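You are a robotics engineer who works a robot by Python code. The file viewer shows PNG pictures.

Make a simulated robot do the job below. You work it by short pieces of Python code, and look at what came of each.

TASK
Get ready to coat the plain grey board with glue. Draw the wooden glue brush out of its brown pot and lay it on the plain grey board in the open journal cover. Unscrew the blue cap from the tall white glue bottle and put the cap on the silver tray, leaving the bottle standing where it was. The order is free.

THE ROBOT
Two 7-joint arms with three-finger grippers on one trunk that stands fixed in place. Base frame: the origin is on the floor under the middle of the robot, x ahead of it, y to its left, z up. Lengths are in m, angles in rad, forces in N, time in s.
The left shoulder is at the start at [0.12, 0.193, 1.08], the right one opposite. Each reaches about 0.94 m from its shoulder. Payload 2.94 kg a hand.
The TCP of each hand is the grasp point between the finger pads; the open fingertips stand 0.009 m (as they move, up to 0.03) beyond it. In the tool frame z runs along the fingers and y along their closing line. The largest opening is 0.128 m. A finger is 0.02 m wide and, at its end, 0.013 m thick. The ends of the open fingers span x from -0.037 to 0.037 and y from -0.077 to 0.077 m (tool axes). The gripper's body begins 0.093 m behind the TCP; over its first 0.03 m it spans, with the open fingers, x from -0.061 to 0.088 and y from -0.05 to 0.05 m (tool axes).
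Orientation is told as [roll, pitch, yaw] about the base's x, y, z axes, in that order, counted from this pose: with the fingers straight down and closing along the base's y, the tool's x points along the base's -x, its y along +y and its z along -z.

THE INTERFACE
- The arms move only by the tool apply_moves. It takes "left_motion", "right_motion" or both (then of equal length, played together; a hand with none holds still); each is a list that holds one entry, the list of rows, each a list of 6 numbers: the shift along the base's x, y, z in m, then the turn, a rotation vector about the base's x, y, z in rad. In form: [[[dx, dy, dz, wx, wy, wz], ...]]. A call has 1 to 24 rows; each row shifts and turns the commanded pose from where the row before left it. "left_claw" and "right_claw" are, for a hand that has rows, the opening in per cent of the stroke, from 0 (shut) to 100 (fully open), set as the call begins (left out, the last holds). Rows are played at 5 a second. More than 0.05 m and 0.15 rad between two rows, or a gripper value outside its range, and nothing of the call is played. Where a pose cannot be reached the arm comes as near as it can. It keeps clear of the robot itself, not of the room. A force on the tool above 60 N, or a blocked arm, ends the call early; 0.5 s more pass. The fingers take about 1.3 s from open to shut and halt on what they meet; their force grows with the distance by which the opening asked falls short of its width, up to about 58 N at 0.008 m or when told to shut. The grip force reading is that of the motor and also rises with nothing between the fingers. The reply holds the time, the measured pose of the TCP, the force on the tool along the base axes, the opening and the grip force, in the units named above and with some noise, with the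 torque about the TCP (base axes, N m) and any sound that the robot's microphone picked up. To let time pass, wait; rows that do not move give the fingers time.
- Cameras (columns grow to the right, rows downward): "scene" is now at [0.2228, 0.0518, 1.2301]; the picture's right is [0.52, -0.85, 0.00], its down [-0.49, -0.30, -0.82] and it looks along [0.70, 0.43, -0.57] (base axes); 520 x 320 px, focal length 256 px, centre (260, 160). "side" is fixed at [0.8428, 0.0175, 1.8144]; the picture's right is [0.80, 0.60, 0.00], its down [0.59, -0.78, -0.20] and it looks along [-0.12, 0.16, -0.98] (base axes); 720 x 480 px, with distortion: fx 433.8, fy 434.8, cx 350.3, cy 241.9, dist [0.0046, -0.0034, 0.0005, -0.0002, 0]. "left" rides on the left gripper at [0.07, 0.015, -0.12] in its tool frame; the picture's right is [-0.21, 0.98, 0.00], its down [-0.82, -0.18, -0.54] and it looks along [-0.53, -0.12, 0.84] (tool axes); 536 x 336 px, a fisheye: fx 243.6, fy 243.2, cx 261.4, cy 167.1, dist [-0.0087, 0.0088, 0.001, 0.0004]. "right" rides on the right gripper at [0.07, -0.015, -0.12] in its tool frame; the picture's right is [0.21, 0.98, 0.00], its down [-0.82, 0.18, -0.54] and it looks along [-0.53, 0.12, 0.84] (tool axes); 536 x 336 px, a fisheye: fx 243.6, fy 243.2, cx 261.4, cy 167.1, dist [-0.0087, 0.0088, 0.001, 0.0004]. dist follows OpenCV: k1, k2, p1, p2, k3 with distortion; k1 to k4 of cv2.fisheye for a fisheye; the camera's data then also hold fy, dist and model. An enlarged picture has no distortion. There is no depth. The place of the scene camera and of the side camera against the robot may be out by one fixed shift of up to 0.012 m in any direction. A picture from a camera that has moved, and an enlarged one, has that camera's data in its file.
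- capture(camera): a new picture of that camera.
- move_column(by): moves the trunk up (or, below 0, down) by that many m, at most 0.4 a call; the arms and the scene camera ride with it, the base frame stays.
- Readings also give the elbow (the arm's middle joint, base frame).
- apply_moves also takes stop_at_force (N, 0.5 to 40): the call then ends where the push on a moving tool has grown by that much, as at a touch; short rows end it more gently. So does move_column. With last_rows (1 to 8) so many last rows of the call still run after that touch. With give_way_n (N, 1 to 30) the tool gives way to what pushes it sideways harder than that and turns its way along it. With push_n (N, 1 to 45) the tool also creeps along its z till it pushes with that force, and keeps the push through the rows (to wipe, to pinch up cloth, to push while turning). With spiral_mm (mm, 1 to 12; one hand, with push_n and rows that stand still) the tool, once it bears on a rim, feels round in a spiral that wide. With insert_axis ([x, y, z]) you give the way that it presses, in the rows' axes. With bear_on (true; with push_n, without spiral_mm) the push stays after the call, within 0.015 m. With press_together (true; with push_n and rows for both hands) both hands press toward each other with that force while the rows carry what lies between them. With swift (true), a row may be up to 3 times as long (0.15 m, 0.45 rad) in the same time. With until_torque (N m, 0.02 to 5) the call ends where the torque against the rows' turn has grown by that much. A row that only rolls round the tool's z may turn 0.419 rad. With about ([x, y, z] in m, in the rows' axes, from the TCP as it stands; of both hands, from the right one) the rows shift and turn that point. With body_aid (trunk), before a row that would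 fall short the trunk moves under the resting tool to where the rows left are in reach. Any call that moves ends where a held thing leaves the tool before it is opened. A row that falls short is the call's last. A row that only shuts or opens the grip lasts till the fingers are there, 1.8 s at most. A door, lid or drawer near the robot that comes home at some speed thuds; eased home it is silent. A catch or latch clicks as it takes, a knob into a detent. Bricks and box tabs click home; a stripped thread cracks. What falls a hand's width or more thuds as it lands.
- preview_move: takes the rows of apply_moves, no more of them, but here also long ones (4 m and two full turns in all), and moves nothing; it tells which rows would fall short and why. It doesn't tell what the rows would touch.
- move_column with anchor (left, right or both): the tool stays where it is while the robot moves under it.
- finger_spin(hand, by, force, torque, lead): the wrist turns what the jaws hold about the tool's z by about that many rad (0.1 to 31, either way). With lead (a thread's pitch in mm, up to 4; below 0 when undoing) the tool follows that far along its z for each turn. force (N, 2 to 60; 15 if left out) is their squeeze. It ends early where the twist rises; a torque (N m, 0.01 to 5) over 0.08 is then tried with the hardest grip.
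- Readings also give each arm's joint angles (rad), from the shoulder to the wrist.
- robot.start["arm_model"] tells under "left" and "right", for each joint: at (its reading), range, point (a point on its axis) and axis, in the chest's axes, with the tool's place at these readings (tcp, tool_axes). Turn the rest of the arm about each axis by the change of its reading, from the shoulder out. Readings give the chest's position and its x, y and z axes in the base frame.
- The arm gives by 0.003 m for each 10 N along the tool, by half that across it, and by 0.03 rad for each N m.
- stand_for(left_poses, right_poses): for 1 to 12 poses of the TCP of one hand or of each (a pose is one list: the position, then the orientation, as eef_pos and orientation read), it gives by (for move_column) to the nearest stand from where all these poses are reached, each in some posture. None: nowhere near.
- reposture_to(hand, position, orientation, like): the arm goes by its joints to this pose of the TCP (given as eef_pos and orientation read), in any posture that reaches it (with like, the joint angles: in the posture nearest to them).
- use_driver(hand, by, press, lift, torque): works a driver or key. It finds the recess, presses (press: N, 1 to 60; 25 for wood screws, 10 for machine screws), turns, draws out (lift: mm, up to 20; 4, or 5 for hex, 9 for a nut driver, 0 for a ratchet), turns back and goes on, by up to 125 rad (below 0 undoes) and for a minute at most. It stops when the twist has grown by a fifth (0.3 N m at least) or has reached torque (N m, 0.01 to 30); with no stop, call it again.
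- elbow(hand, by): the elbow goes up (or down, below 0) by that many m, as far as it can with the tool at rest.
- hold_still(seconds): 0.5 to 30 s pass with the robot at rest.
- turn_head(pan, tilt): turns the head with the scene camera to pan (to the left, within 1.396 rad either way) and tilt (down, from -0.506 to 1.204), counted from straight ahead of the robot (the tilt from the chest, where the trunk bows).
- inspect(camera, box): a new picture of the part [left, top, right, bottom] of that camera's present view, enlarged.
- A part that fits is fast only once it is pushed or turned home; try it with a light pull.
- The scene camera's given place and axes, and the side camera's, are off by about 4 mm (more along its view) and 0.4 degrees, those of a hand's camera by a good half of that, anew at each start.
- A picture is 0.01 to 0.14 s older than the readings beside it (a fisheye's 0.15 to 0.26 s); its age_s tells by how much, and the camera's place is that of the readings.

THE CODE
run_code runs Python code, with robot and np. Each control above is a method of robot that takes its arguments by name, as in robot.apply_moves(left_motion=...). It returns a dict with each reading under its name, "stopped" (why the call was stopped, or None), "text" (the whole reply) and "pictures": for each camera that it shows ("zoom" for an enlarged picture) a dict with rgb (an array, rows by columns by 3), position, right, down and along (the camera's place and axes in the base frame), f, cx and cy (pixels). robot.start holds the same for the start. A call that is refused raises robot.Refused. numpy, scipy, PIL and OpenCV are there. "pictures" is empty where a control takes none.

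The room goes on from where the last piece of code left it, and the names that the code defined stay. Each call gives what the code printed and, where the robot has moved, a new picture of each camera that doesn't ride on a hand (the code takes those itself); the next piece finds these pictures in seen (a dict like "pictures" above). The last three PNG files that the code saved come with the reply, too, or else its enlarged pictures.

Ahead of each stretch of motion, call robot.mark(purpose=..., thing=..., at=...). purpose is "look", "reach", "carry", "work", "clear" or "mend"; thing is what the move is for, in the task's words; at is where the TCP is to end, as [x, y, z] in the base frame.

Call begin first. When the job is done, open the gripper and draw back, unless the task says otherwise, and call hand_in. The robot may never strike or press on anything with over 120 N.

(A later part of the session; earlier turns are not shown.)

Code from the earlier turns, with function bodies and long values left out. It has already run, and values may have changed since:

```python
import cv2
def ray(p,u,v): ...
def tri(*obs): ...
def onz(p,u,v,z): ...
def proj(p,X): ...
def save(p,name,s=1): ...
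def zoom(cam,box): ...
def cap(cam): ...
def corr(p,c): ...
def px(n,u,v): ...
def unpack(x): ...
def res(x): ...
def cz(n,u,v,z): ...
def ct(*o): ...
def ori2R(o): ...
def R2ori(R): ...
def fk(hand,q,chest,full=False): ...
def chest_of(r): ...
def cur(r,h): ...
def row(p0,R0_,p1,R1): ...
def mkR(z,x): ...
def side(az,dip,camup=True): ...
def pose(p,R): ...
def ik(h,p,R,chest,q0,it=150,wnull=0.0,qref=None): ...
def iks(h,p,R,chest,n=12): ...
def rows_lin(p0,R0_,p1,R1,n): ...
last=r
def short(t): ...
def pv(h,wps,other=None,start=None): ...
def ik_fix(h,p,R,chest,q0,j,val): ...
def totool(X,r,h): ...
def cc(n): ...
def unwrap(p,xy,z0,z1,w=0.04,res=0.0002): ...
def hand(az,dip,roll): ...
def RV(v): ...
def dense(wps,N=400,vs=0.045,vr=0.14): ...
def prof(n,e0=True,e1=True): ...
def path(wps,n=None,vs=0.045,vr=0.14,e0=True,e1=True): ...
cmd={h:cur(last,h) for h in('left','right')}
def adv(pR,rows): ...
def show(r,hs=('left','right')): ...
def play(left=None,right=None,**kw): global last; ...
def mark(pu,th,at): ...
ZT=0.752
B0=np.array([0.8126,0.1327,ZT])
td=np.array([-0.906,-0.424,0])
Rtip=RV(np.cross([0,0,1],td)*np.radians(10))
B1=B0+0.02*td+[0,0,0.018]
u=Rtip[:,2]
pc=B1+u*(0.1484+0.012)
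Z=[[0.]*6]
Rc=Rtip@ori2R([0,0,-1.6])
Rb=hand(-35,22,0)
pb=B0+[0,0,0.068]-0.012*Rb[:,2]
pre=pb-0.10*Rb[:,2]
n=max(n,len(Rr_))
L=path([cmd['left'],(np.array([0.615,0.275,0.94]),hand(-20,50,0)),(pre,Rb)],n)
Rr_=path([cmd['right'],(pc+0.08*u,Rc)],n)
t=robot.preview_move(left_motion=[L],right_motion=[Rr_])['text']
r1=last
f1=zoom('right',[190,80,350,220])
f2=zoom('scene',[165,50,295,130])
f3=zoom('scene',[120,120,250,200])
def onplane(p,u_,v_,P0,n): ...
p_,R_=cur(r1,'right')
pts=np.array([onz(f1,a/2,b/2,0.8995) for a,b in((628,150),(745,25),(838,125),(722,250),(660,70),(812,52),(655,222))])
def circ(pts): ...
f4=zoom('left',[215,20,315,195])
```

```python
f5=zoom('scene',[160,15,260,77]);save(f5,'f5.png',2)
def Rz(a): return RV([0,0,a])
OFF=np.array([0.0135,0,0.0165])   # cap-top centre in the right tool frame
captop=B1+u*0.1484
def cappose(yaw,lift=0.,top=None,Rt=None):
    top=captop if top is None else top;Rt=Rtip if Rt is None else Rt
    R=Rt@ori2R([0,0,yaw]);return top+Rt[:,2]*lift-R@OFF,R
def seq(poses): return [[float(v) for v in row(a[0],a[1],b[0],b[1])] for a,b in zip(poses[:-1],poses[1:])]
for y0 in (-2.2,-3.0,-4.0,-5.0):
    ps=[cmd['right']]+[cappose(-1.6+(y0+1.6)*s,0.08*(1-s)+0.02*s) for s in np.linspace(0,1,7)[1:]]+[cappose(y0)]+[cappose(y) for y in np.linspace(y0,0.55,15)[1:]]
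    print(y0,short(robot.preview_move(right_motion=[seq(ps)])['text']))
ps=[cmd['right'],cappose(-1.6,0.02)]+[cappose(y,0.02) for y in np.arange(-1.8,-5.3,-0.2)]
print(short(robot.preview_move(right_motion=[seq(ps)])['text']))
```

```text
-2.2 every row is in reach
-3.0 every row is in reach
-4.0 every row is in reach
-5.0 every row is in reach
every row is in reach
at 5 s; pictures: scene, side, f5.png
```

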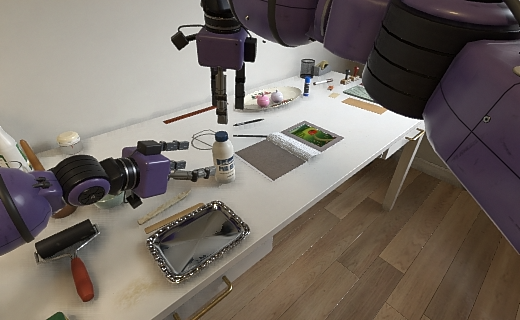

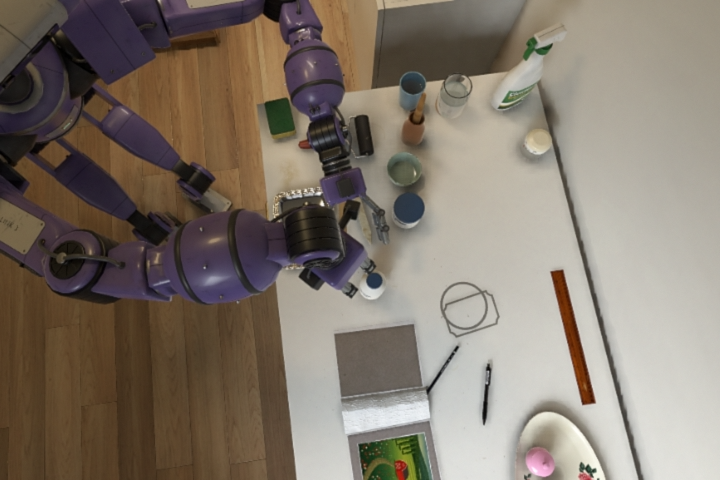

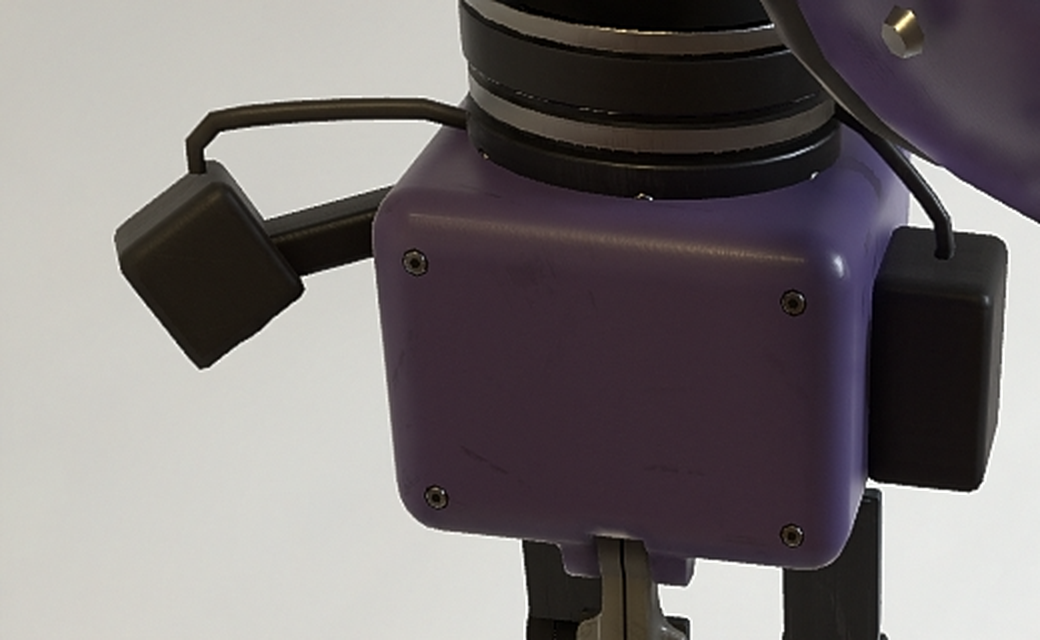

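```python
Rb=hand(-35,20,0);B0=np.array([0.8125,0.1332,ZT]);pb=B0+[0,0,0.064]-0.011*Rb[:,2]
mark('reach','tall white glue bottle',pb)
r=play(path([cmd['left'],(pb,Rb)],vs=0.025))
L2=cap('left');save(L2,'l.png',2)
f1=zoom('right',[200,0,360,130]);save(f1,'f1.png',1.5)
f3=zoom('scene',[150,120,270,195]);save(f3,'f3.png',2)
```

```text
t 6.4 stopped None chest [0.0741, 0.0004, 1.088]
left [0.8045, 0.1394, 0.8191] [-0.004, -1.219, -0.614] [-0.2, -0.4, -0.1] [-0.02, 0.02, 0.03] 0.0962 0.1 
   q [1.267, 1.114, -0.759, 1.567, 1.045, -0.265, 0.164] elbow [0.3406, 0.4512, 0.9424]
right [0.757, 0.1064, 1.0066] [0.158, 0.082, -1.592] [0.3, 0.5, -0.5] [-0.01, 0.02, 0.02] 0.053 0.1 
   q [2.388, 0.466, -1.318, 0.77, -1.513, 1.59, -0.71] elbow [0.4786, -0.1376, 1.1758]
{"left joints allow a turn about the tool's z of": [3.142, -4.363]}
at 6 s; pictures: scene, side, l.png, f1.png, f3.png
```

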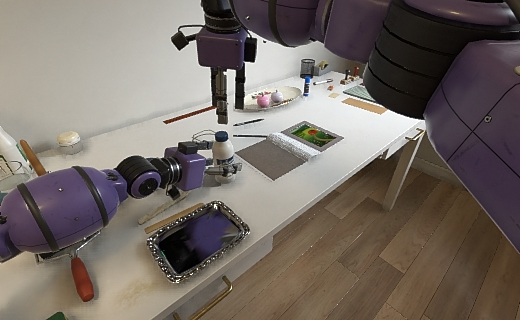

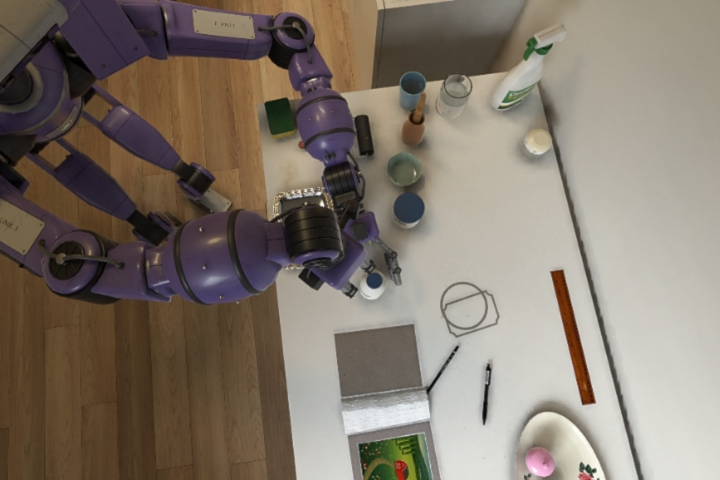

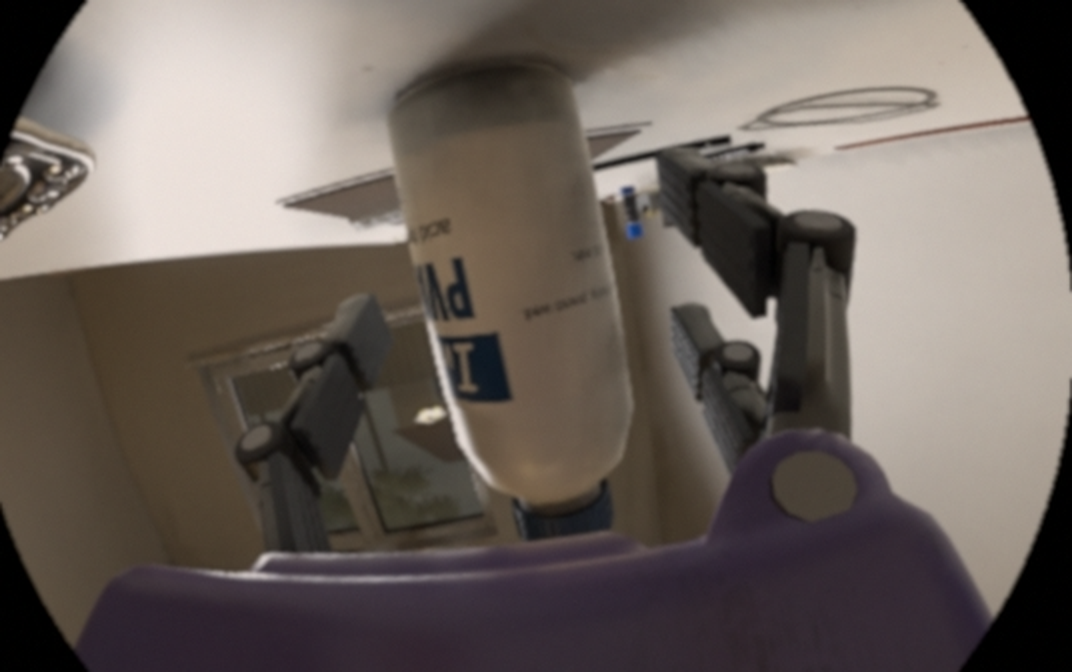

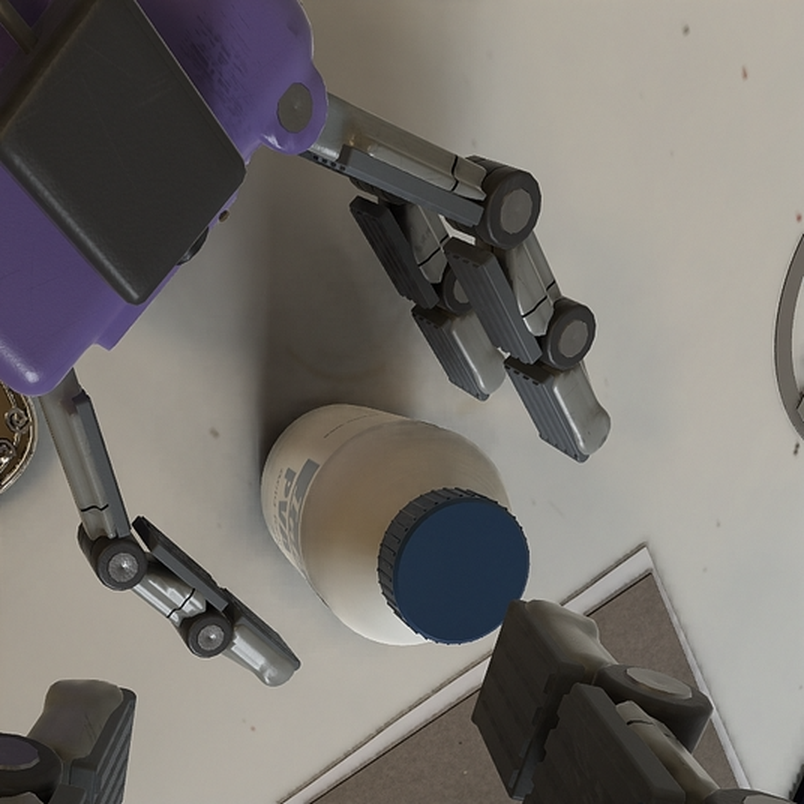

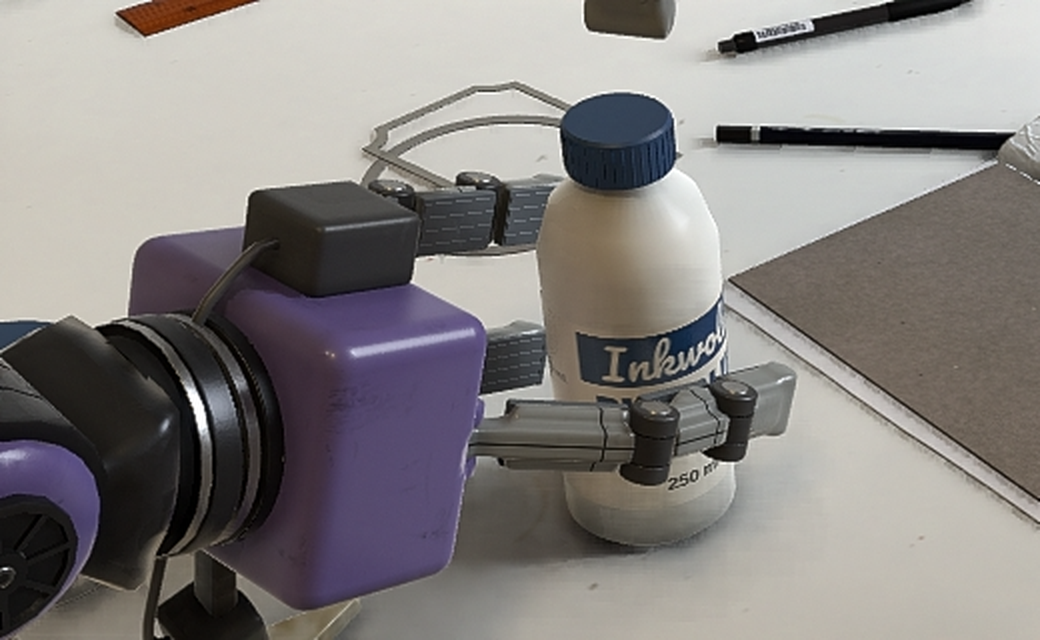

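```python
mark('reach','tall white glue bottle',pb)
r=play([[0.]*6],left_claw=39)
rg_=r
f1=zoom('right',[200,0,360,130]);save(f1,'f1.png',1.5)
L2=cap('left');save(L2,'l.png',2)
```

```text
t 7.5 stopped None chest [0.0741, 0.0004, 1.088]
left [0.8045, 0.1399, 0.8192] [0.0, -1.221, -0.614] [0.3, -0.1, 0.1] [0.02, -0.04, 0.0] 0.0571 44.8 
   q [1.267, 1.115, -0.759, 1.567, 1.045, -0.265, 0.164] elbow [0.3406, 0.4512, 0.9424]
right [0.7569, 0.1065, 1.0066] [0.157, 0.082, -1.592] [0.4, 0.1, 0.9] [0.01, 0.01, -0.04] 0.053 0.1 
   q [2.388, 0.466, -1.316, 0.77, -1.513, 1.59, -0.71] elbow [0.4786, -0.1376, 1.1758]
{'left_mean force': [-0.3, 0.06, -0.07], 'right_mean force': [-0.02, 0.11, 0.14], "left joints allow a turn about the tool's z of": [3.142, -4.363]}
at 8 s; pictures: scene, side, f1.png, l.png
```

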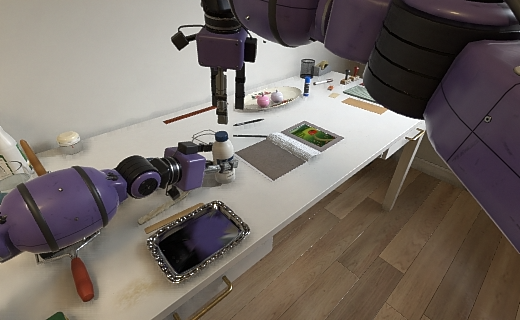

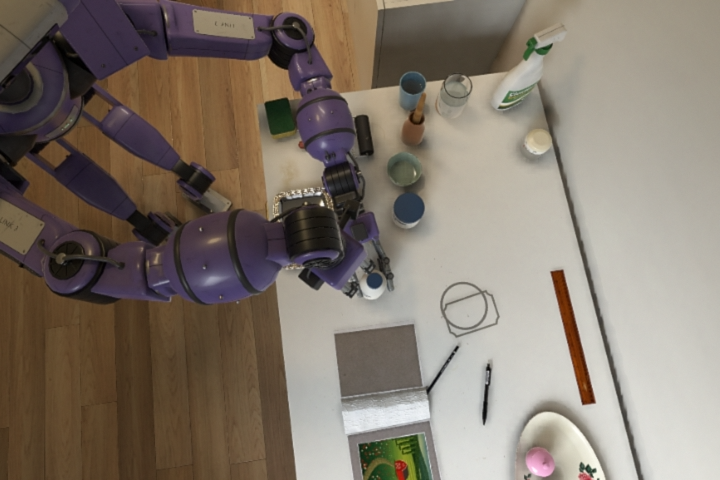

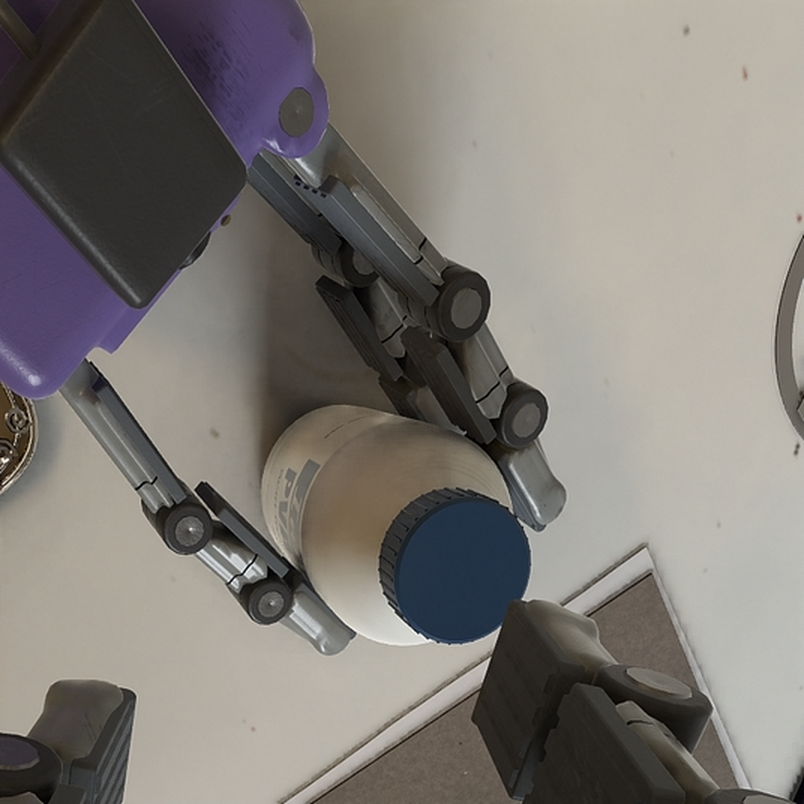

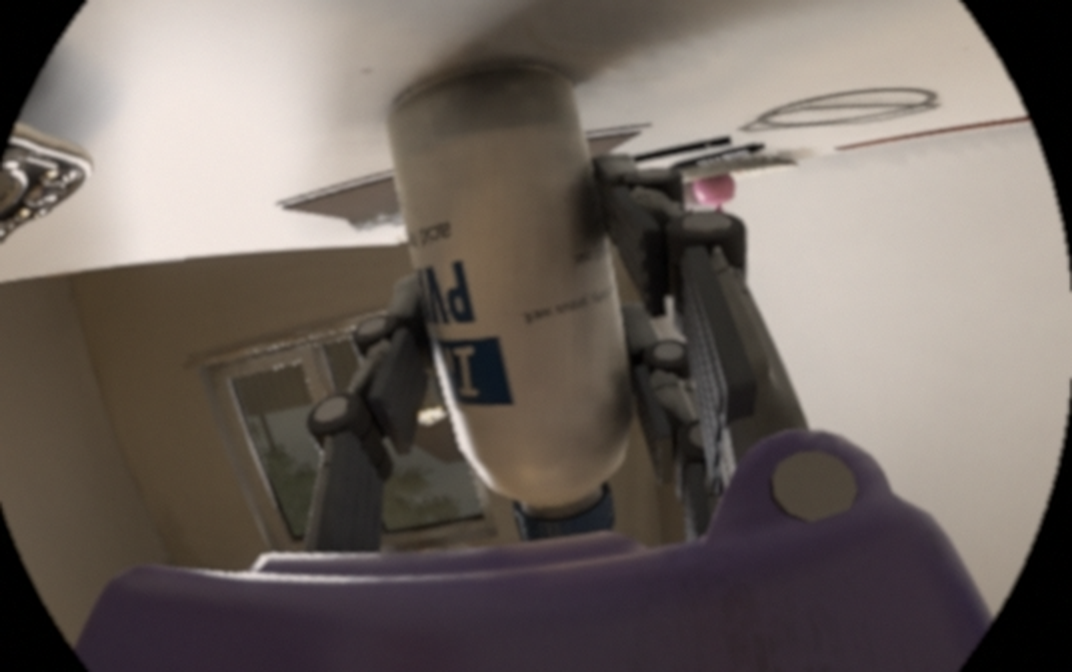

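```python
B1=B0+0.02*td+[0,0,0.018];captop=B1+u*0.1484
Rb1=Rtip@Rb;pb1=B1+Rtip@(pb-B0)
Lhome=cmd['left']
L=path([cmd['left'],(pb+[0,0,0.008],Rb),(pb1,Rb1)],10)
Rr_=path([cmd['right'],cappose(-2.7,0.066),cappose(-3.8,0.046),cappose(-4.9,0.026)],24)
print(np.linalg.norm(np.array(Rr_)[:,3:],axis=1).max())
t=robot.preview_move(left_motion=[L+Z*14],right_motion=[Rr_])['text'];print(t)
if np.linalg.norm(np.array(Rr_)[:,3:],axis=1).max()>0.1495:
    Rr_=path([cmd['right'],cappose(-2.7,0.066),cappose(-3.8,0.046),cappose(-4.9,0.026)],24,e0=False)
if t.startswith('every'):
    mark('reach','blue cap',cappose(-4.9)[0])
    r=play(L,Rr_);r2=r
    f1=zoom('right',[190,60,350,200]);save(f1,'f1.png',2)
    f3=zoom('scene',[170,95,290,170]);save(f3,'f3.png',2)
    f4=zoom('left',[215,200,345,290]);save(f4,'f4.png',1.5)
```

```text
0.1506849315068499
every row is in reach
t 12.8 stopped None chest [0.0751, -0.0011, 1.0878]
left [0.7749, 0.1266, 0.8362] [0.526, -1.269, -1.114] [0.3, 0.2, -2.4] [-0.01, -0.03, 0.0] 0.0571 45.0 
   q [1.077, 1.018, -0.517, 1.723, 0.667, -0.346, 0.241] elbow [0.3045, 0.4468, 0.8925]
right [0.7665, 0.124, 0.9577] [-0.146, -0.104, 1.387] [-0.4, 0.0, 0.6] [0.0, -0.05, -0.02] 0.053 0.1 
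   q [2.36, 0.394, -1.407, 0.689, -1.473, 1.496, 2.573] elbow [0.4755, -0.1146, 1.1573]
{"left joints allow a turn about the tool's z of": [3.316, -4.363], "right joints allow a turn about the tool's z of": [0.349, -5.585]}
at 13 s; pictures: scene, side, f1.png, f3.png, f4.png
```

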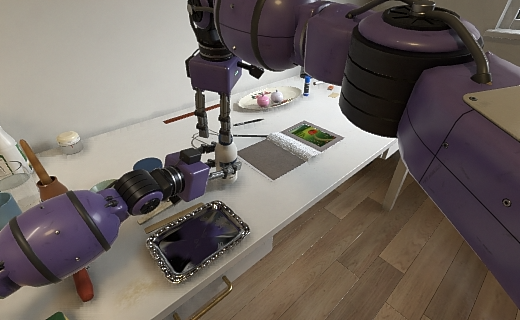

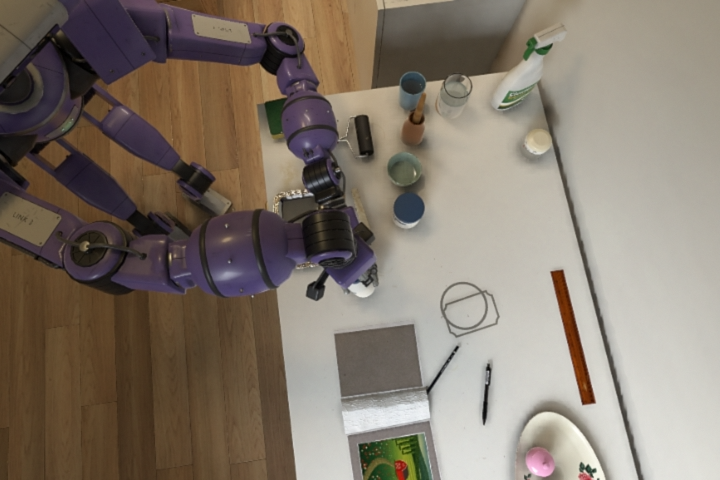

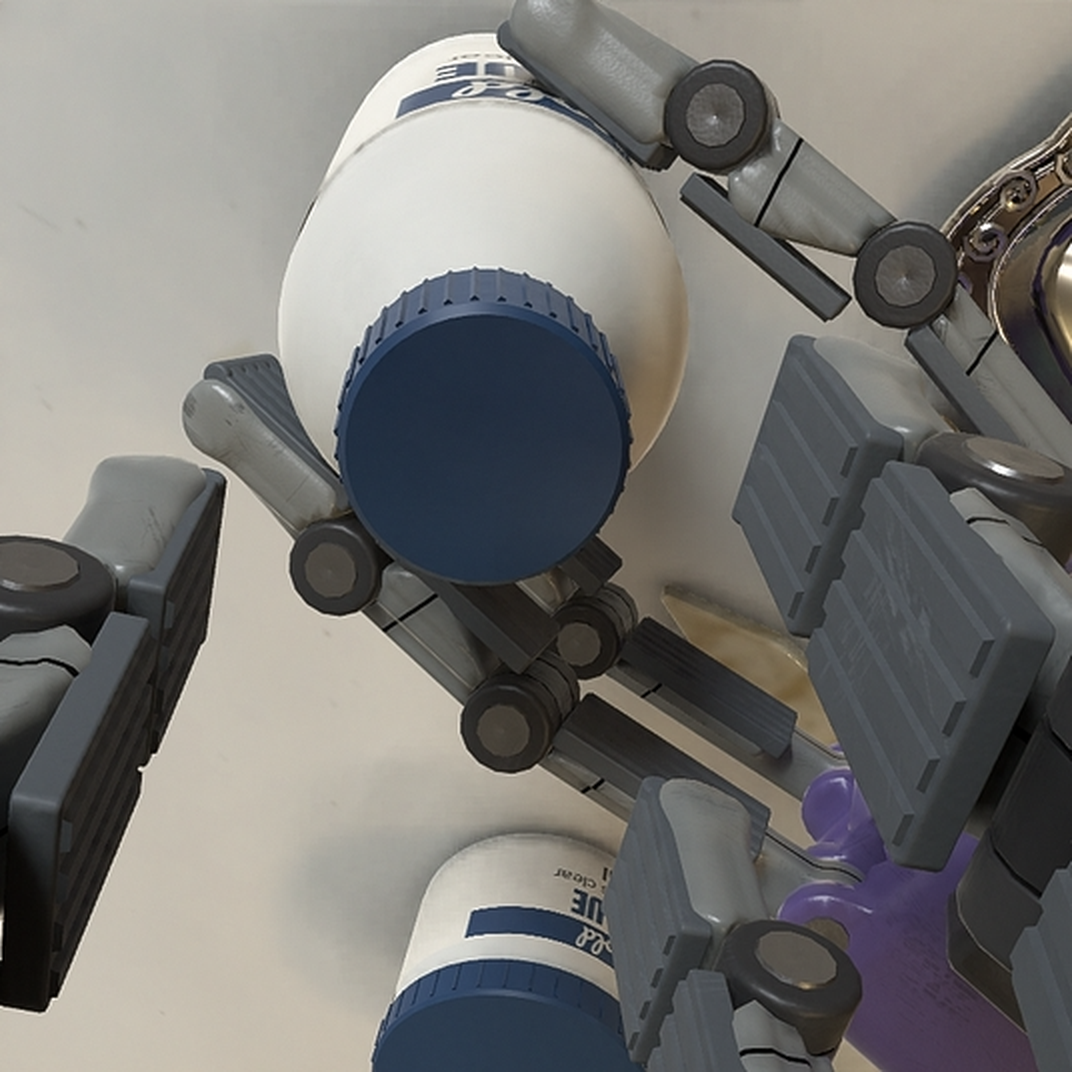

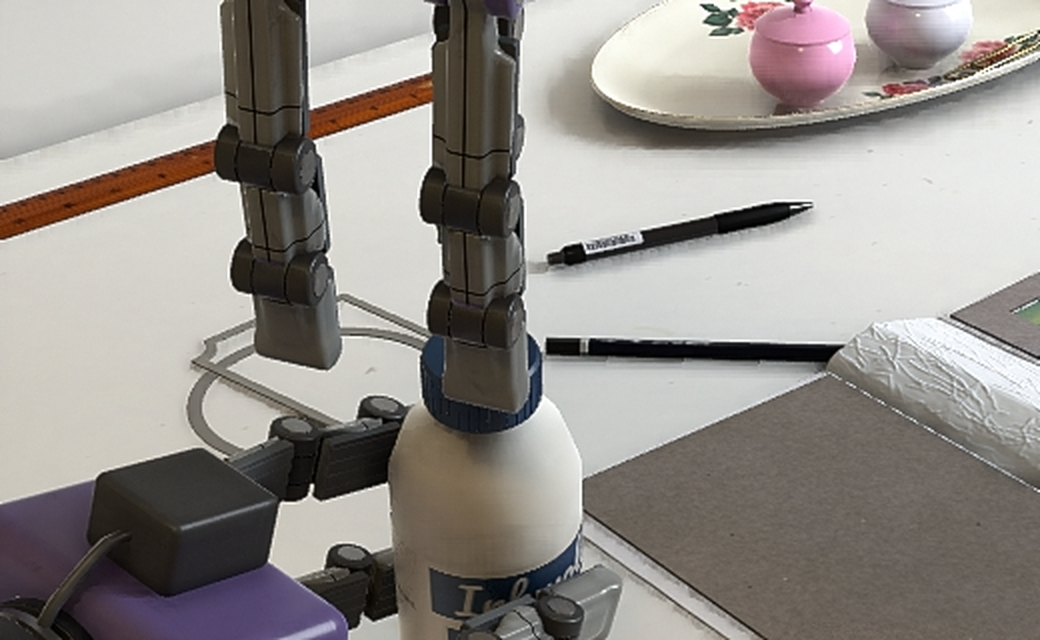

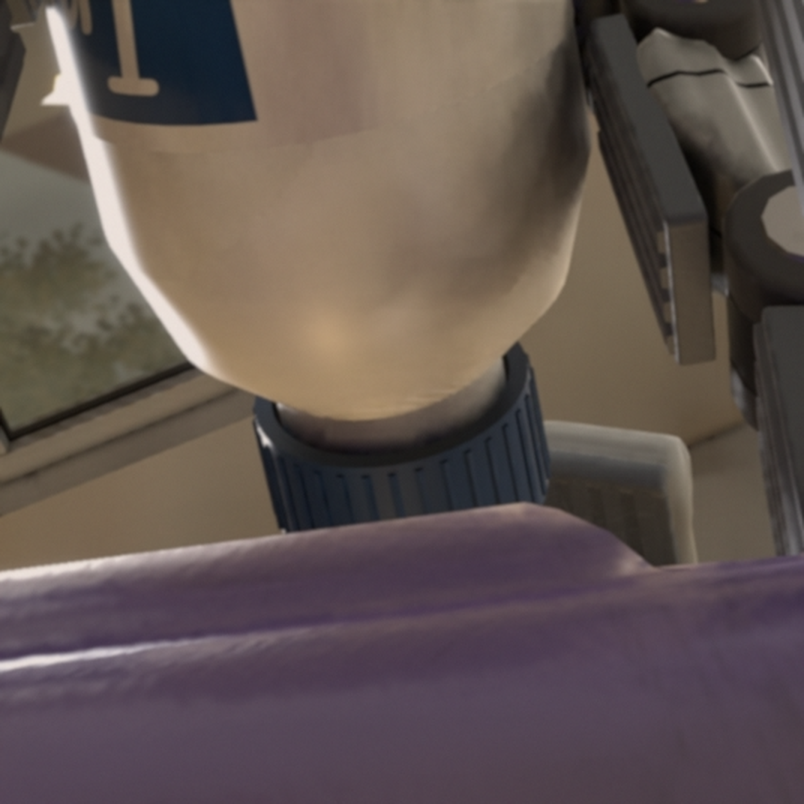

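```python
p_,R_=cur(r2,'right')
def tl(f,a,b,zt,r,s=2,h='right'):
    p_,R_=cur(r,h);return R_.T@(onplane(f,(a+.5)/s-.5,(b+.5)/s-.5,p_+zt*R_[:,2],R_[:,2])-p_)
print('pads',[tl(f1,a,b,0.0285,r2) for a,b in((790,340),(733,516),(643,780),(603,903),(226,478),(207,634))])
rim=((338,450),(485,303),(628,440),(485,583),(378,345),(590,345),(385,548),(590,540))
for zt in (0.040,0.043,0.046):
    print(zt,circ(np.array([tl(f1,a,b,zt,r2) for a,b in rim])))
print('expected',totool(captop,r2,'right'))
# bottle axis by the left hand's measured pose
pg_,Rg_=cur(rg_,'left');pn,Rn=cur(r2,'left');un=Rn@Rg_.T@[0,0,1.];print(un,u,R_[:,2], totool(pn+Rn@Rg_.T@(B0+[0,0,0.1484]-pg_),r2,'right'))
im=cv2.resize(f1['rgb'],None,fx=2,fy=2,interpolation=cv2.INTER_CUBIC).copy()
c0,rr=circ(np.array([tl(f1,a,b,0.0435,r2) for a,b in rim]))
th=np.linspace(0,2*np.pi,60)
for zt,rad in ((0.0435,rr),(0.058,0.017),(0.0425+0.0434,0.0288),(0.0425+0.146,0.0288)):
    X_=np.c_[c0[0]+rad*np.cos(th),c0[1]+rad*np.sin(th),np.full(60,zt)]@R_.T+p_
    for q in proj(f1,X_): cv2.circle(im,(int(q[0]*2+.5),int(q[1]*2+.5)),1,(255,0,0),-1)
save(im,'o.png')
```

```text
pads [array([0.0351, 0.0245, 0.0285]), array([0.0158, 0.0247, 0.0285]), array([-0.0189,  0.0246,  0.0285]), array([-0.0379,  0.0248,  0.0285]), array([ 0.0082, -0.0294,  0.0285]), array([-0.0107, -0.0292,  0.0285])]
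0.04 (array([ 0.0131, -0.0023]), np.float64(0.01654001407631782))
0.043 (array([ 0.0121, -0.0021]), np.float64(0.01684891667521778))
0.046 (array([ 0.011 , -0.0018]), np.float64(0.0171578192741177))
expected [ 0.0135 -0.0004  0.0409]
[-0.1561 -0.0725  0.9851] [-0.1573 -0.0736  0.9848] [ 0.1618  0.0744 -0.984 ] [0.0134 0.0004 0.0399]
at 13 s; pictures: o.png
```

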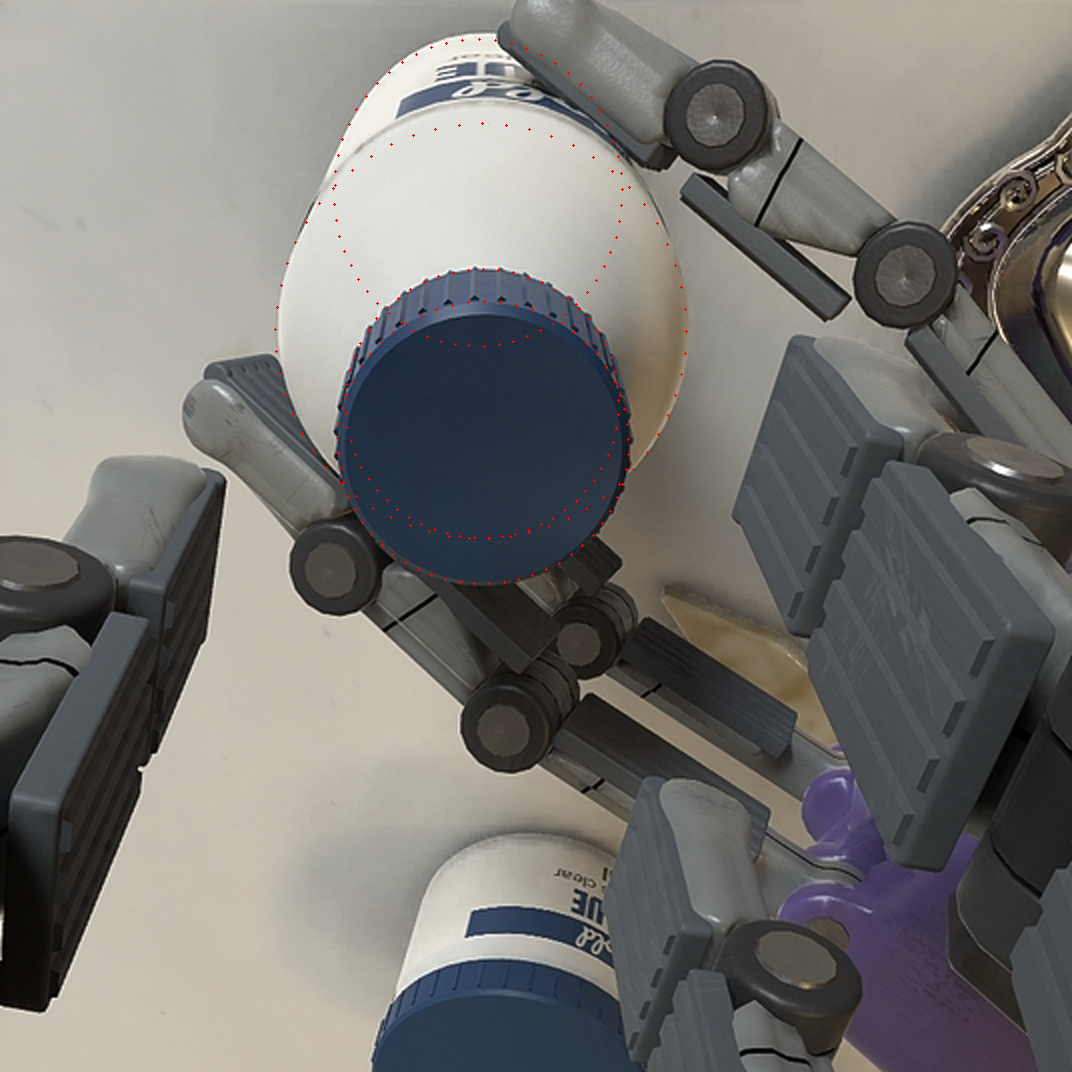

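```python
p0,Rr0=cmd['right']
mark('reach','blue cap',p0-0.025*u)
r=play(right=path([cmd['right'],(p0-0.025*u,Rr0)],3))
f0=zoom('right',[190,60,350,200]);save(f0,'f0.png',2)
if np.linalg.norm(r['right_contact_force'])<3:
    r=play(right=Z,right_claw=20);r3=r
    f1=zoom('right',[190,60,350,200]);save(f1,'f1.png',2)
    f4=zoom('left',[215,200,345,290]);save(f4,'f4.png',1.5)
```

```text
t 13.7 stopped None chest [0.0753, -0.0009, 1.0878]
left [0.775, 0.1265, 0.836] [0.526, -1.273, -1.112] [0.2, 0.6, -2.9] [0.01, 0.03, 0.02] 0.0571 45.0 
   q [1.077, 1.018, -0.517, 1.723, 0.667, -0.346, 0.241] elbow [0.3045, 0.4468, 0.8925]
right [0.7729, 0.1261, 0.9348] [-0.146, -0.104, 1.387] [0.6, -0.3, 0.4] [-0.02, 0.0, 0.0] 0.053 0.0 
   q [2.33, 0.377, -1.415, 0.672, -1.484, 1.464, 2.564] elbow [0.4773, -0.1087, 1.1422]
{"right joints allow a turn about the tool's z of": [0.349, -5.411]}
t 14.7 stopped None chest [0.0751, -0.001, 1.0878]
left [0.7751, 0.1266, 0.8363] [0.524, -1.273, -1.108] [0.9, -0.6, -1.8] [0.04, 0.07, 0.11] 0.0571 44.7 
   q [1.075, 1.014, -0.511, 1.724, 0.661, -0.351, 0.243] elbow [0.3094, 0.4477, 0.8887]
right [0.7728, 0.126, 0.9347] [-0.143, -0.103, 1.385] [-1.9, -0.5, 0.1] [0.01, 0.04, -0.07] 0.0352 48.7 
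   q [2.33, 0.377, -1.415, 0.67, -1.484, 1.464, 2.566] elbow [0.4773, -0.1087, 1.1422]
{'left_mean force': [0.34, -0.29, -2.26], 'right_mean force': [-0.02, -0.04, -0.01], "right joints allow a turn about the tool's z of": [0.349, -5.411]}
at 15 s; pictures: scene, side, f0.png, f1.png, f4.png
```

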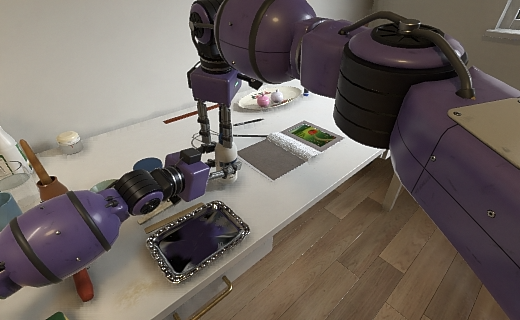

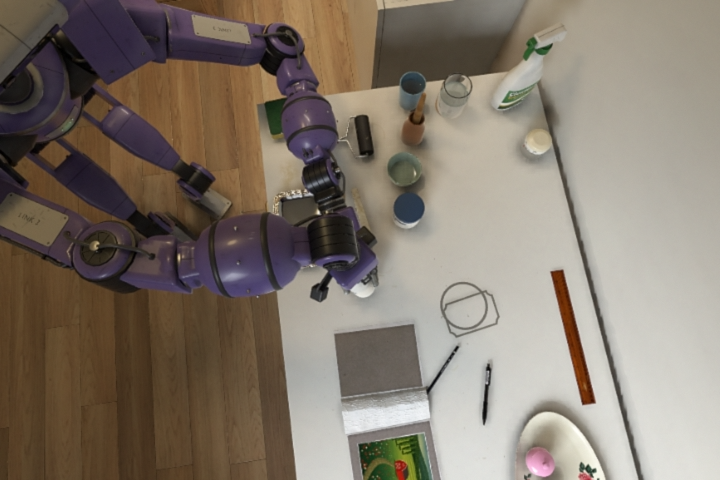

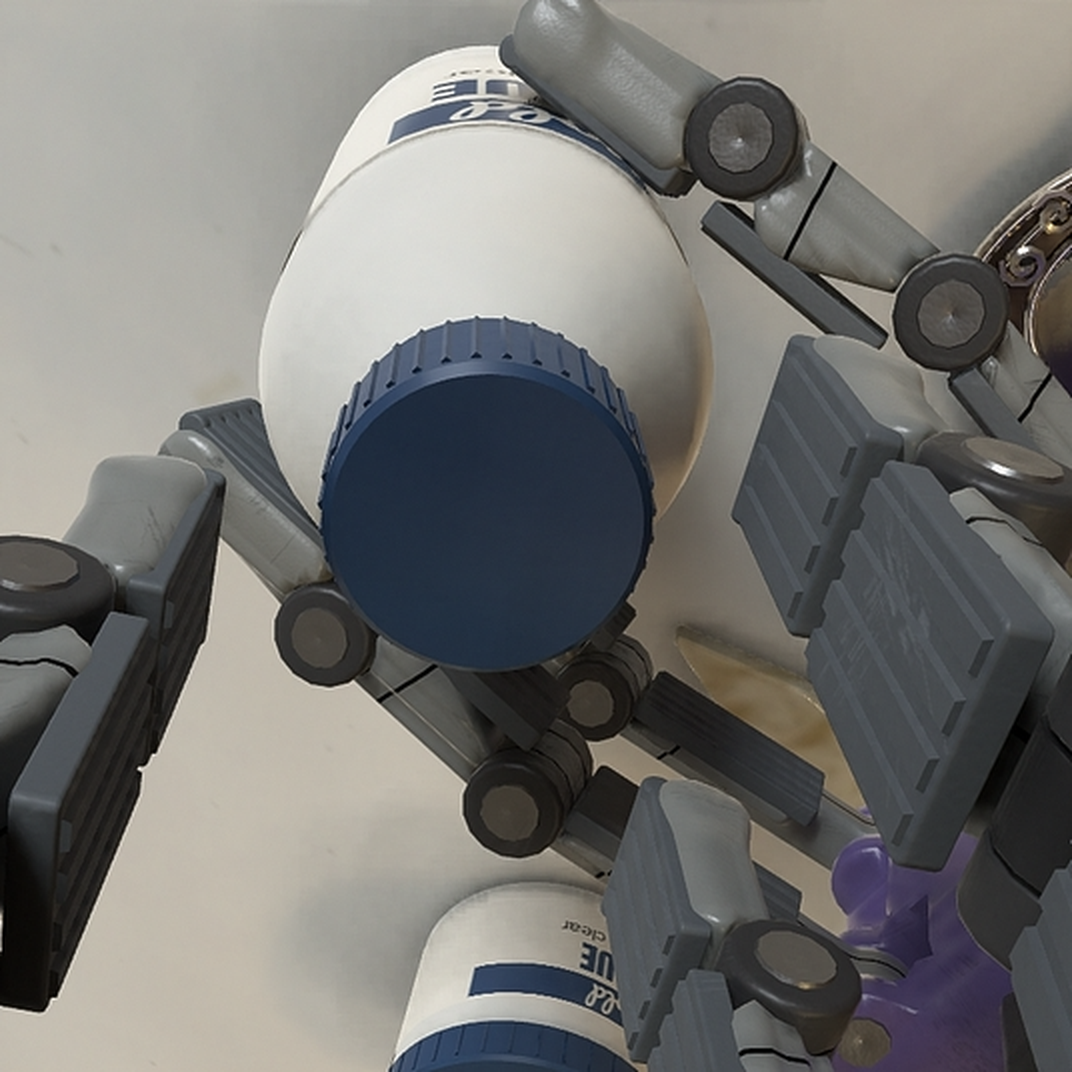

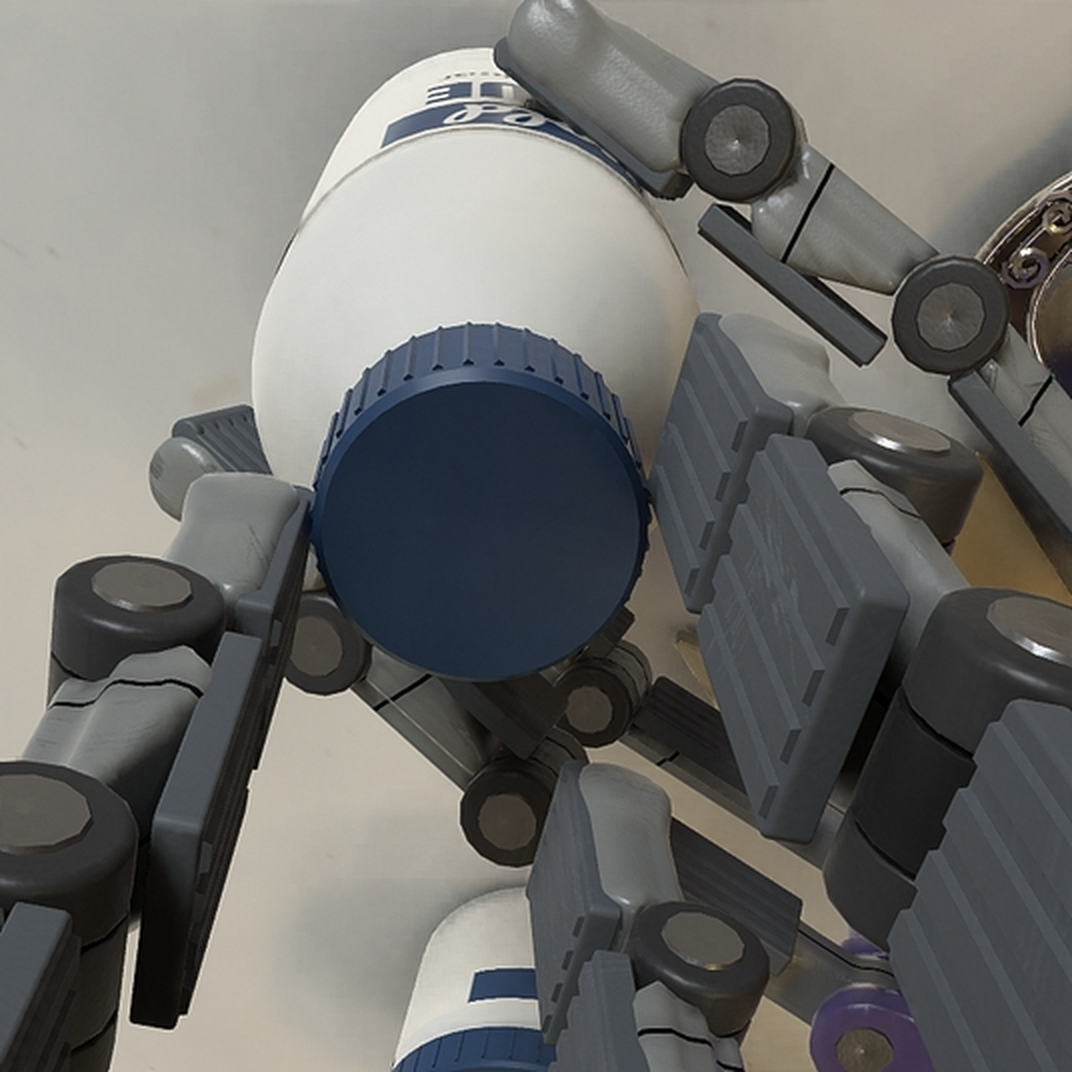

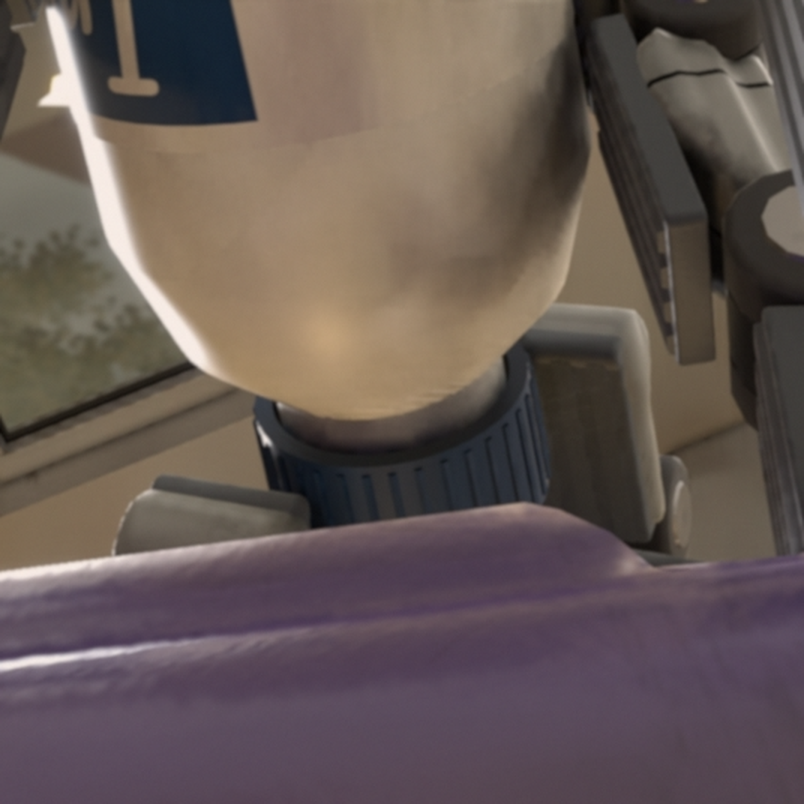

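```python
def unscrew(steps,lead=0.003):
    p,R=cmd['right'];c=p+R@np.array([0.0132,0,0.0165]);ps=[(p,R)];a=0
    for s in steps:
        a+=s;Q=RV(u*a);ps.append((c+Q@(p-c)+u*lead*a/(2*np.pi),Q@R))
    return seq(ps),ps[-1][0]
rows,pe=unscrew([0.05,0.08,0.12,0.145,0.145,0.145,0.145])
mark('work','blue cap',pe)
r=play(right=rows)
f1=zoom('right',[190,60,350,200]);save(f1,'f1.png',1.5)
f4=zoom('left',[215,200,345,290]);save(f4,'f4.png',1.5)
```

```text
t 16.5 stopped None chest [0.075, -0.0011, 1.0878]
left [0.7748, 0.1262, 0.8361] [0.535, -1.268, -1.122] [-1.4, -1.2, -3.1] [0.1, -0.07, 0.03] 0.0571 44.4 
   q [1.075, 1.016, -0.515, 1.724, 0.661, -0.349, 0.241] elbow [0.308, 0.4457, 0.8871]
right [0.7605, 0.1234, 0.9334] [-0.17, 0.033, 2.214] [0.9, 0.7, 1.5] [0.1, -0.04, 0.02] 0.0352 48.6 
   q [2.316, 0.428, -1.401, 0.782, -1.497, 1.466, 1.789] elbow [0.4806, -0.1259, 1.1436]
{"right joints allow a turn about the tool's z of": [1.222, -4.712]}
at 16 s; pictures: scene, side, f1.png, f4.png
```

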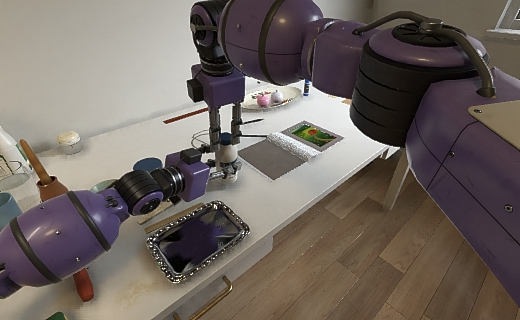

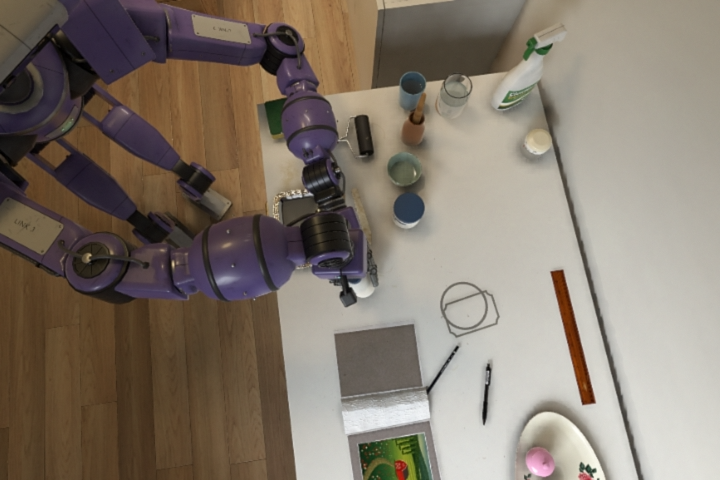

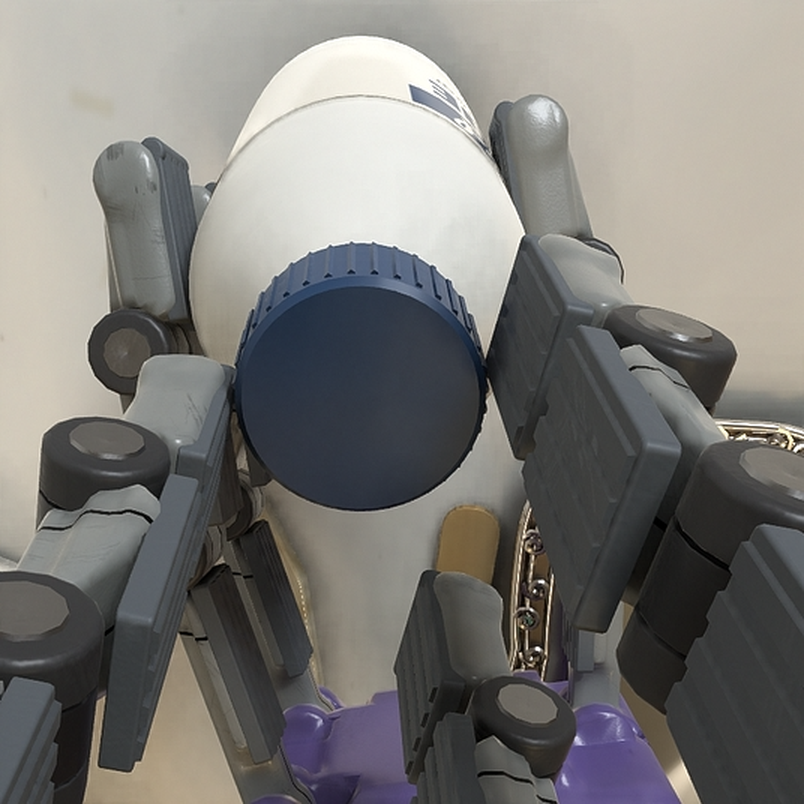

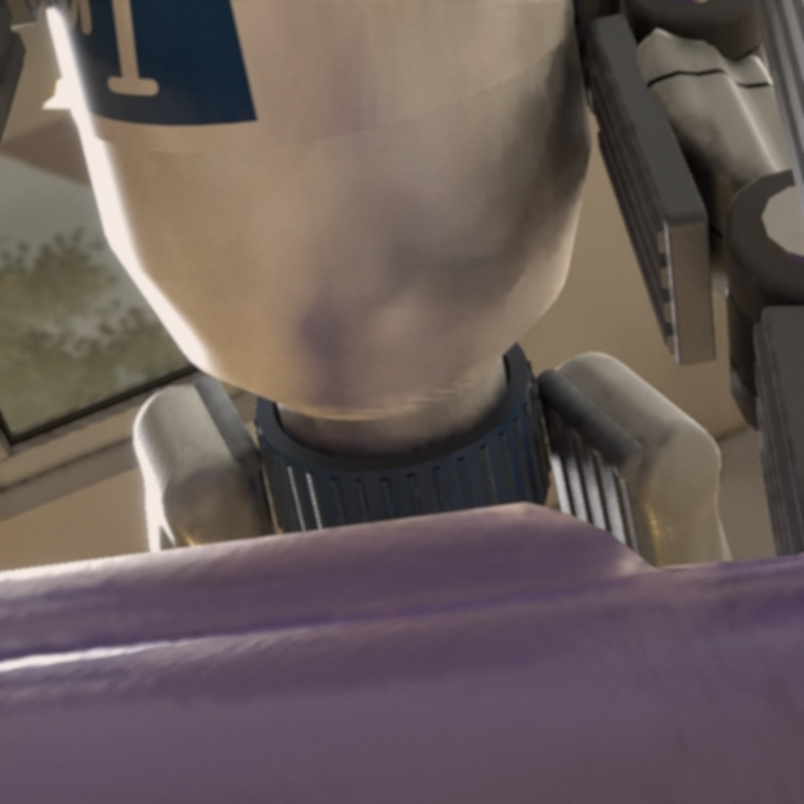

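```python
rows,pe=unscrew([0.145]*16,lead=0.004)
mark('work','blue cap',pe)
r=play(right=rows)
if not r['stopped'] and np.linalg.norm(r['right_contact_force'])<8 and r['right_gripper_width']>0.033:
    rows,pe=unscrew([0.145]*15+[0.08],lead=0.004)
    t=robot.preview_move(right_motion=[rows])['text'];print(t)
    if t.startswith('every'):
        mark('work','blue cap',pe)
        r=play(right=rows)
f1=zoom('right',[190,60,350,200]);save(f1,'f1.png',1.5)
f4=zoom('left',[215,200,345,290]);save(f4,'f4.png',1.5)
```

```text
t 20.0 stopped None chest [0.0751, -0.001, 1.0878]
left [0.7751, 0.1264, 0.8359] [0.535, -1.267, -1.119] [0.5, 0.1, -2.9] [0.14, 0.02, 0.06] 0.0571 44.8 
   q [1.077, 1.016, -0.515, 1.724, 0.661, -0.354, 0.241] elbow [0.3081, 0.4427, 0.8907]
right [0.7668, 0.1003, 0.933] [0.138, 0.101, -1.747] [-0.2, 1.1, 0.7] [-0.08, 0.02, -0.06] 0.0352 48.3 
   q [2.293, 0.473, -1.367, 0.813, -1.529, 1.485, -0.545] elbow [0.484, -0.1458, 1.1417]
{"right joints allow a turn about the tool's z of": [3.491, -2.443]}
every row is in reach
t 23.7 stopped None chest [0.0752, -0.0009, 1.0878]
left [0.7751, 0.1264, 0.8361] [0.525, -1.267, -1.115] [2.2, -1.0, -1.8] [0.06, 0.07, -0.01] 0.0571 45.0 
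   q [1.077, 1.018, -0.517, 1.723, 0.665, -0.349, 0.241] elbow [0.3081, 0.4427, 0.8907]
right [0.7801, 0.1196, 0.9376] [-0.012, -0.173, 0.502] [-0.7, 0.8, 0.7] [-0.01, 0.02, 0.01] 0.0352 48.2 
   q [2.318, 0.354, -1.349, 0.597, -1.541, 1.497, -2.894] elbow [0.4765, -0.1029, 1.1408]
{"right joints allow a turn about the tool's z of": [5.411, 0.0]}
at 24 s; pictures: scene, side, f1.png, f4.png
```

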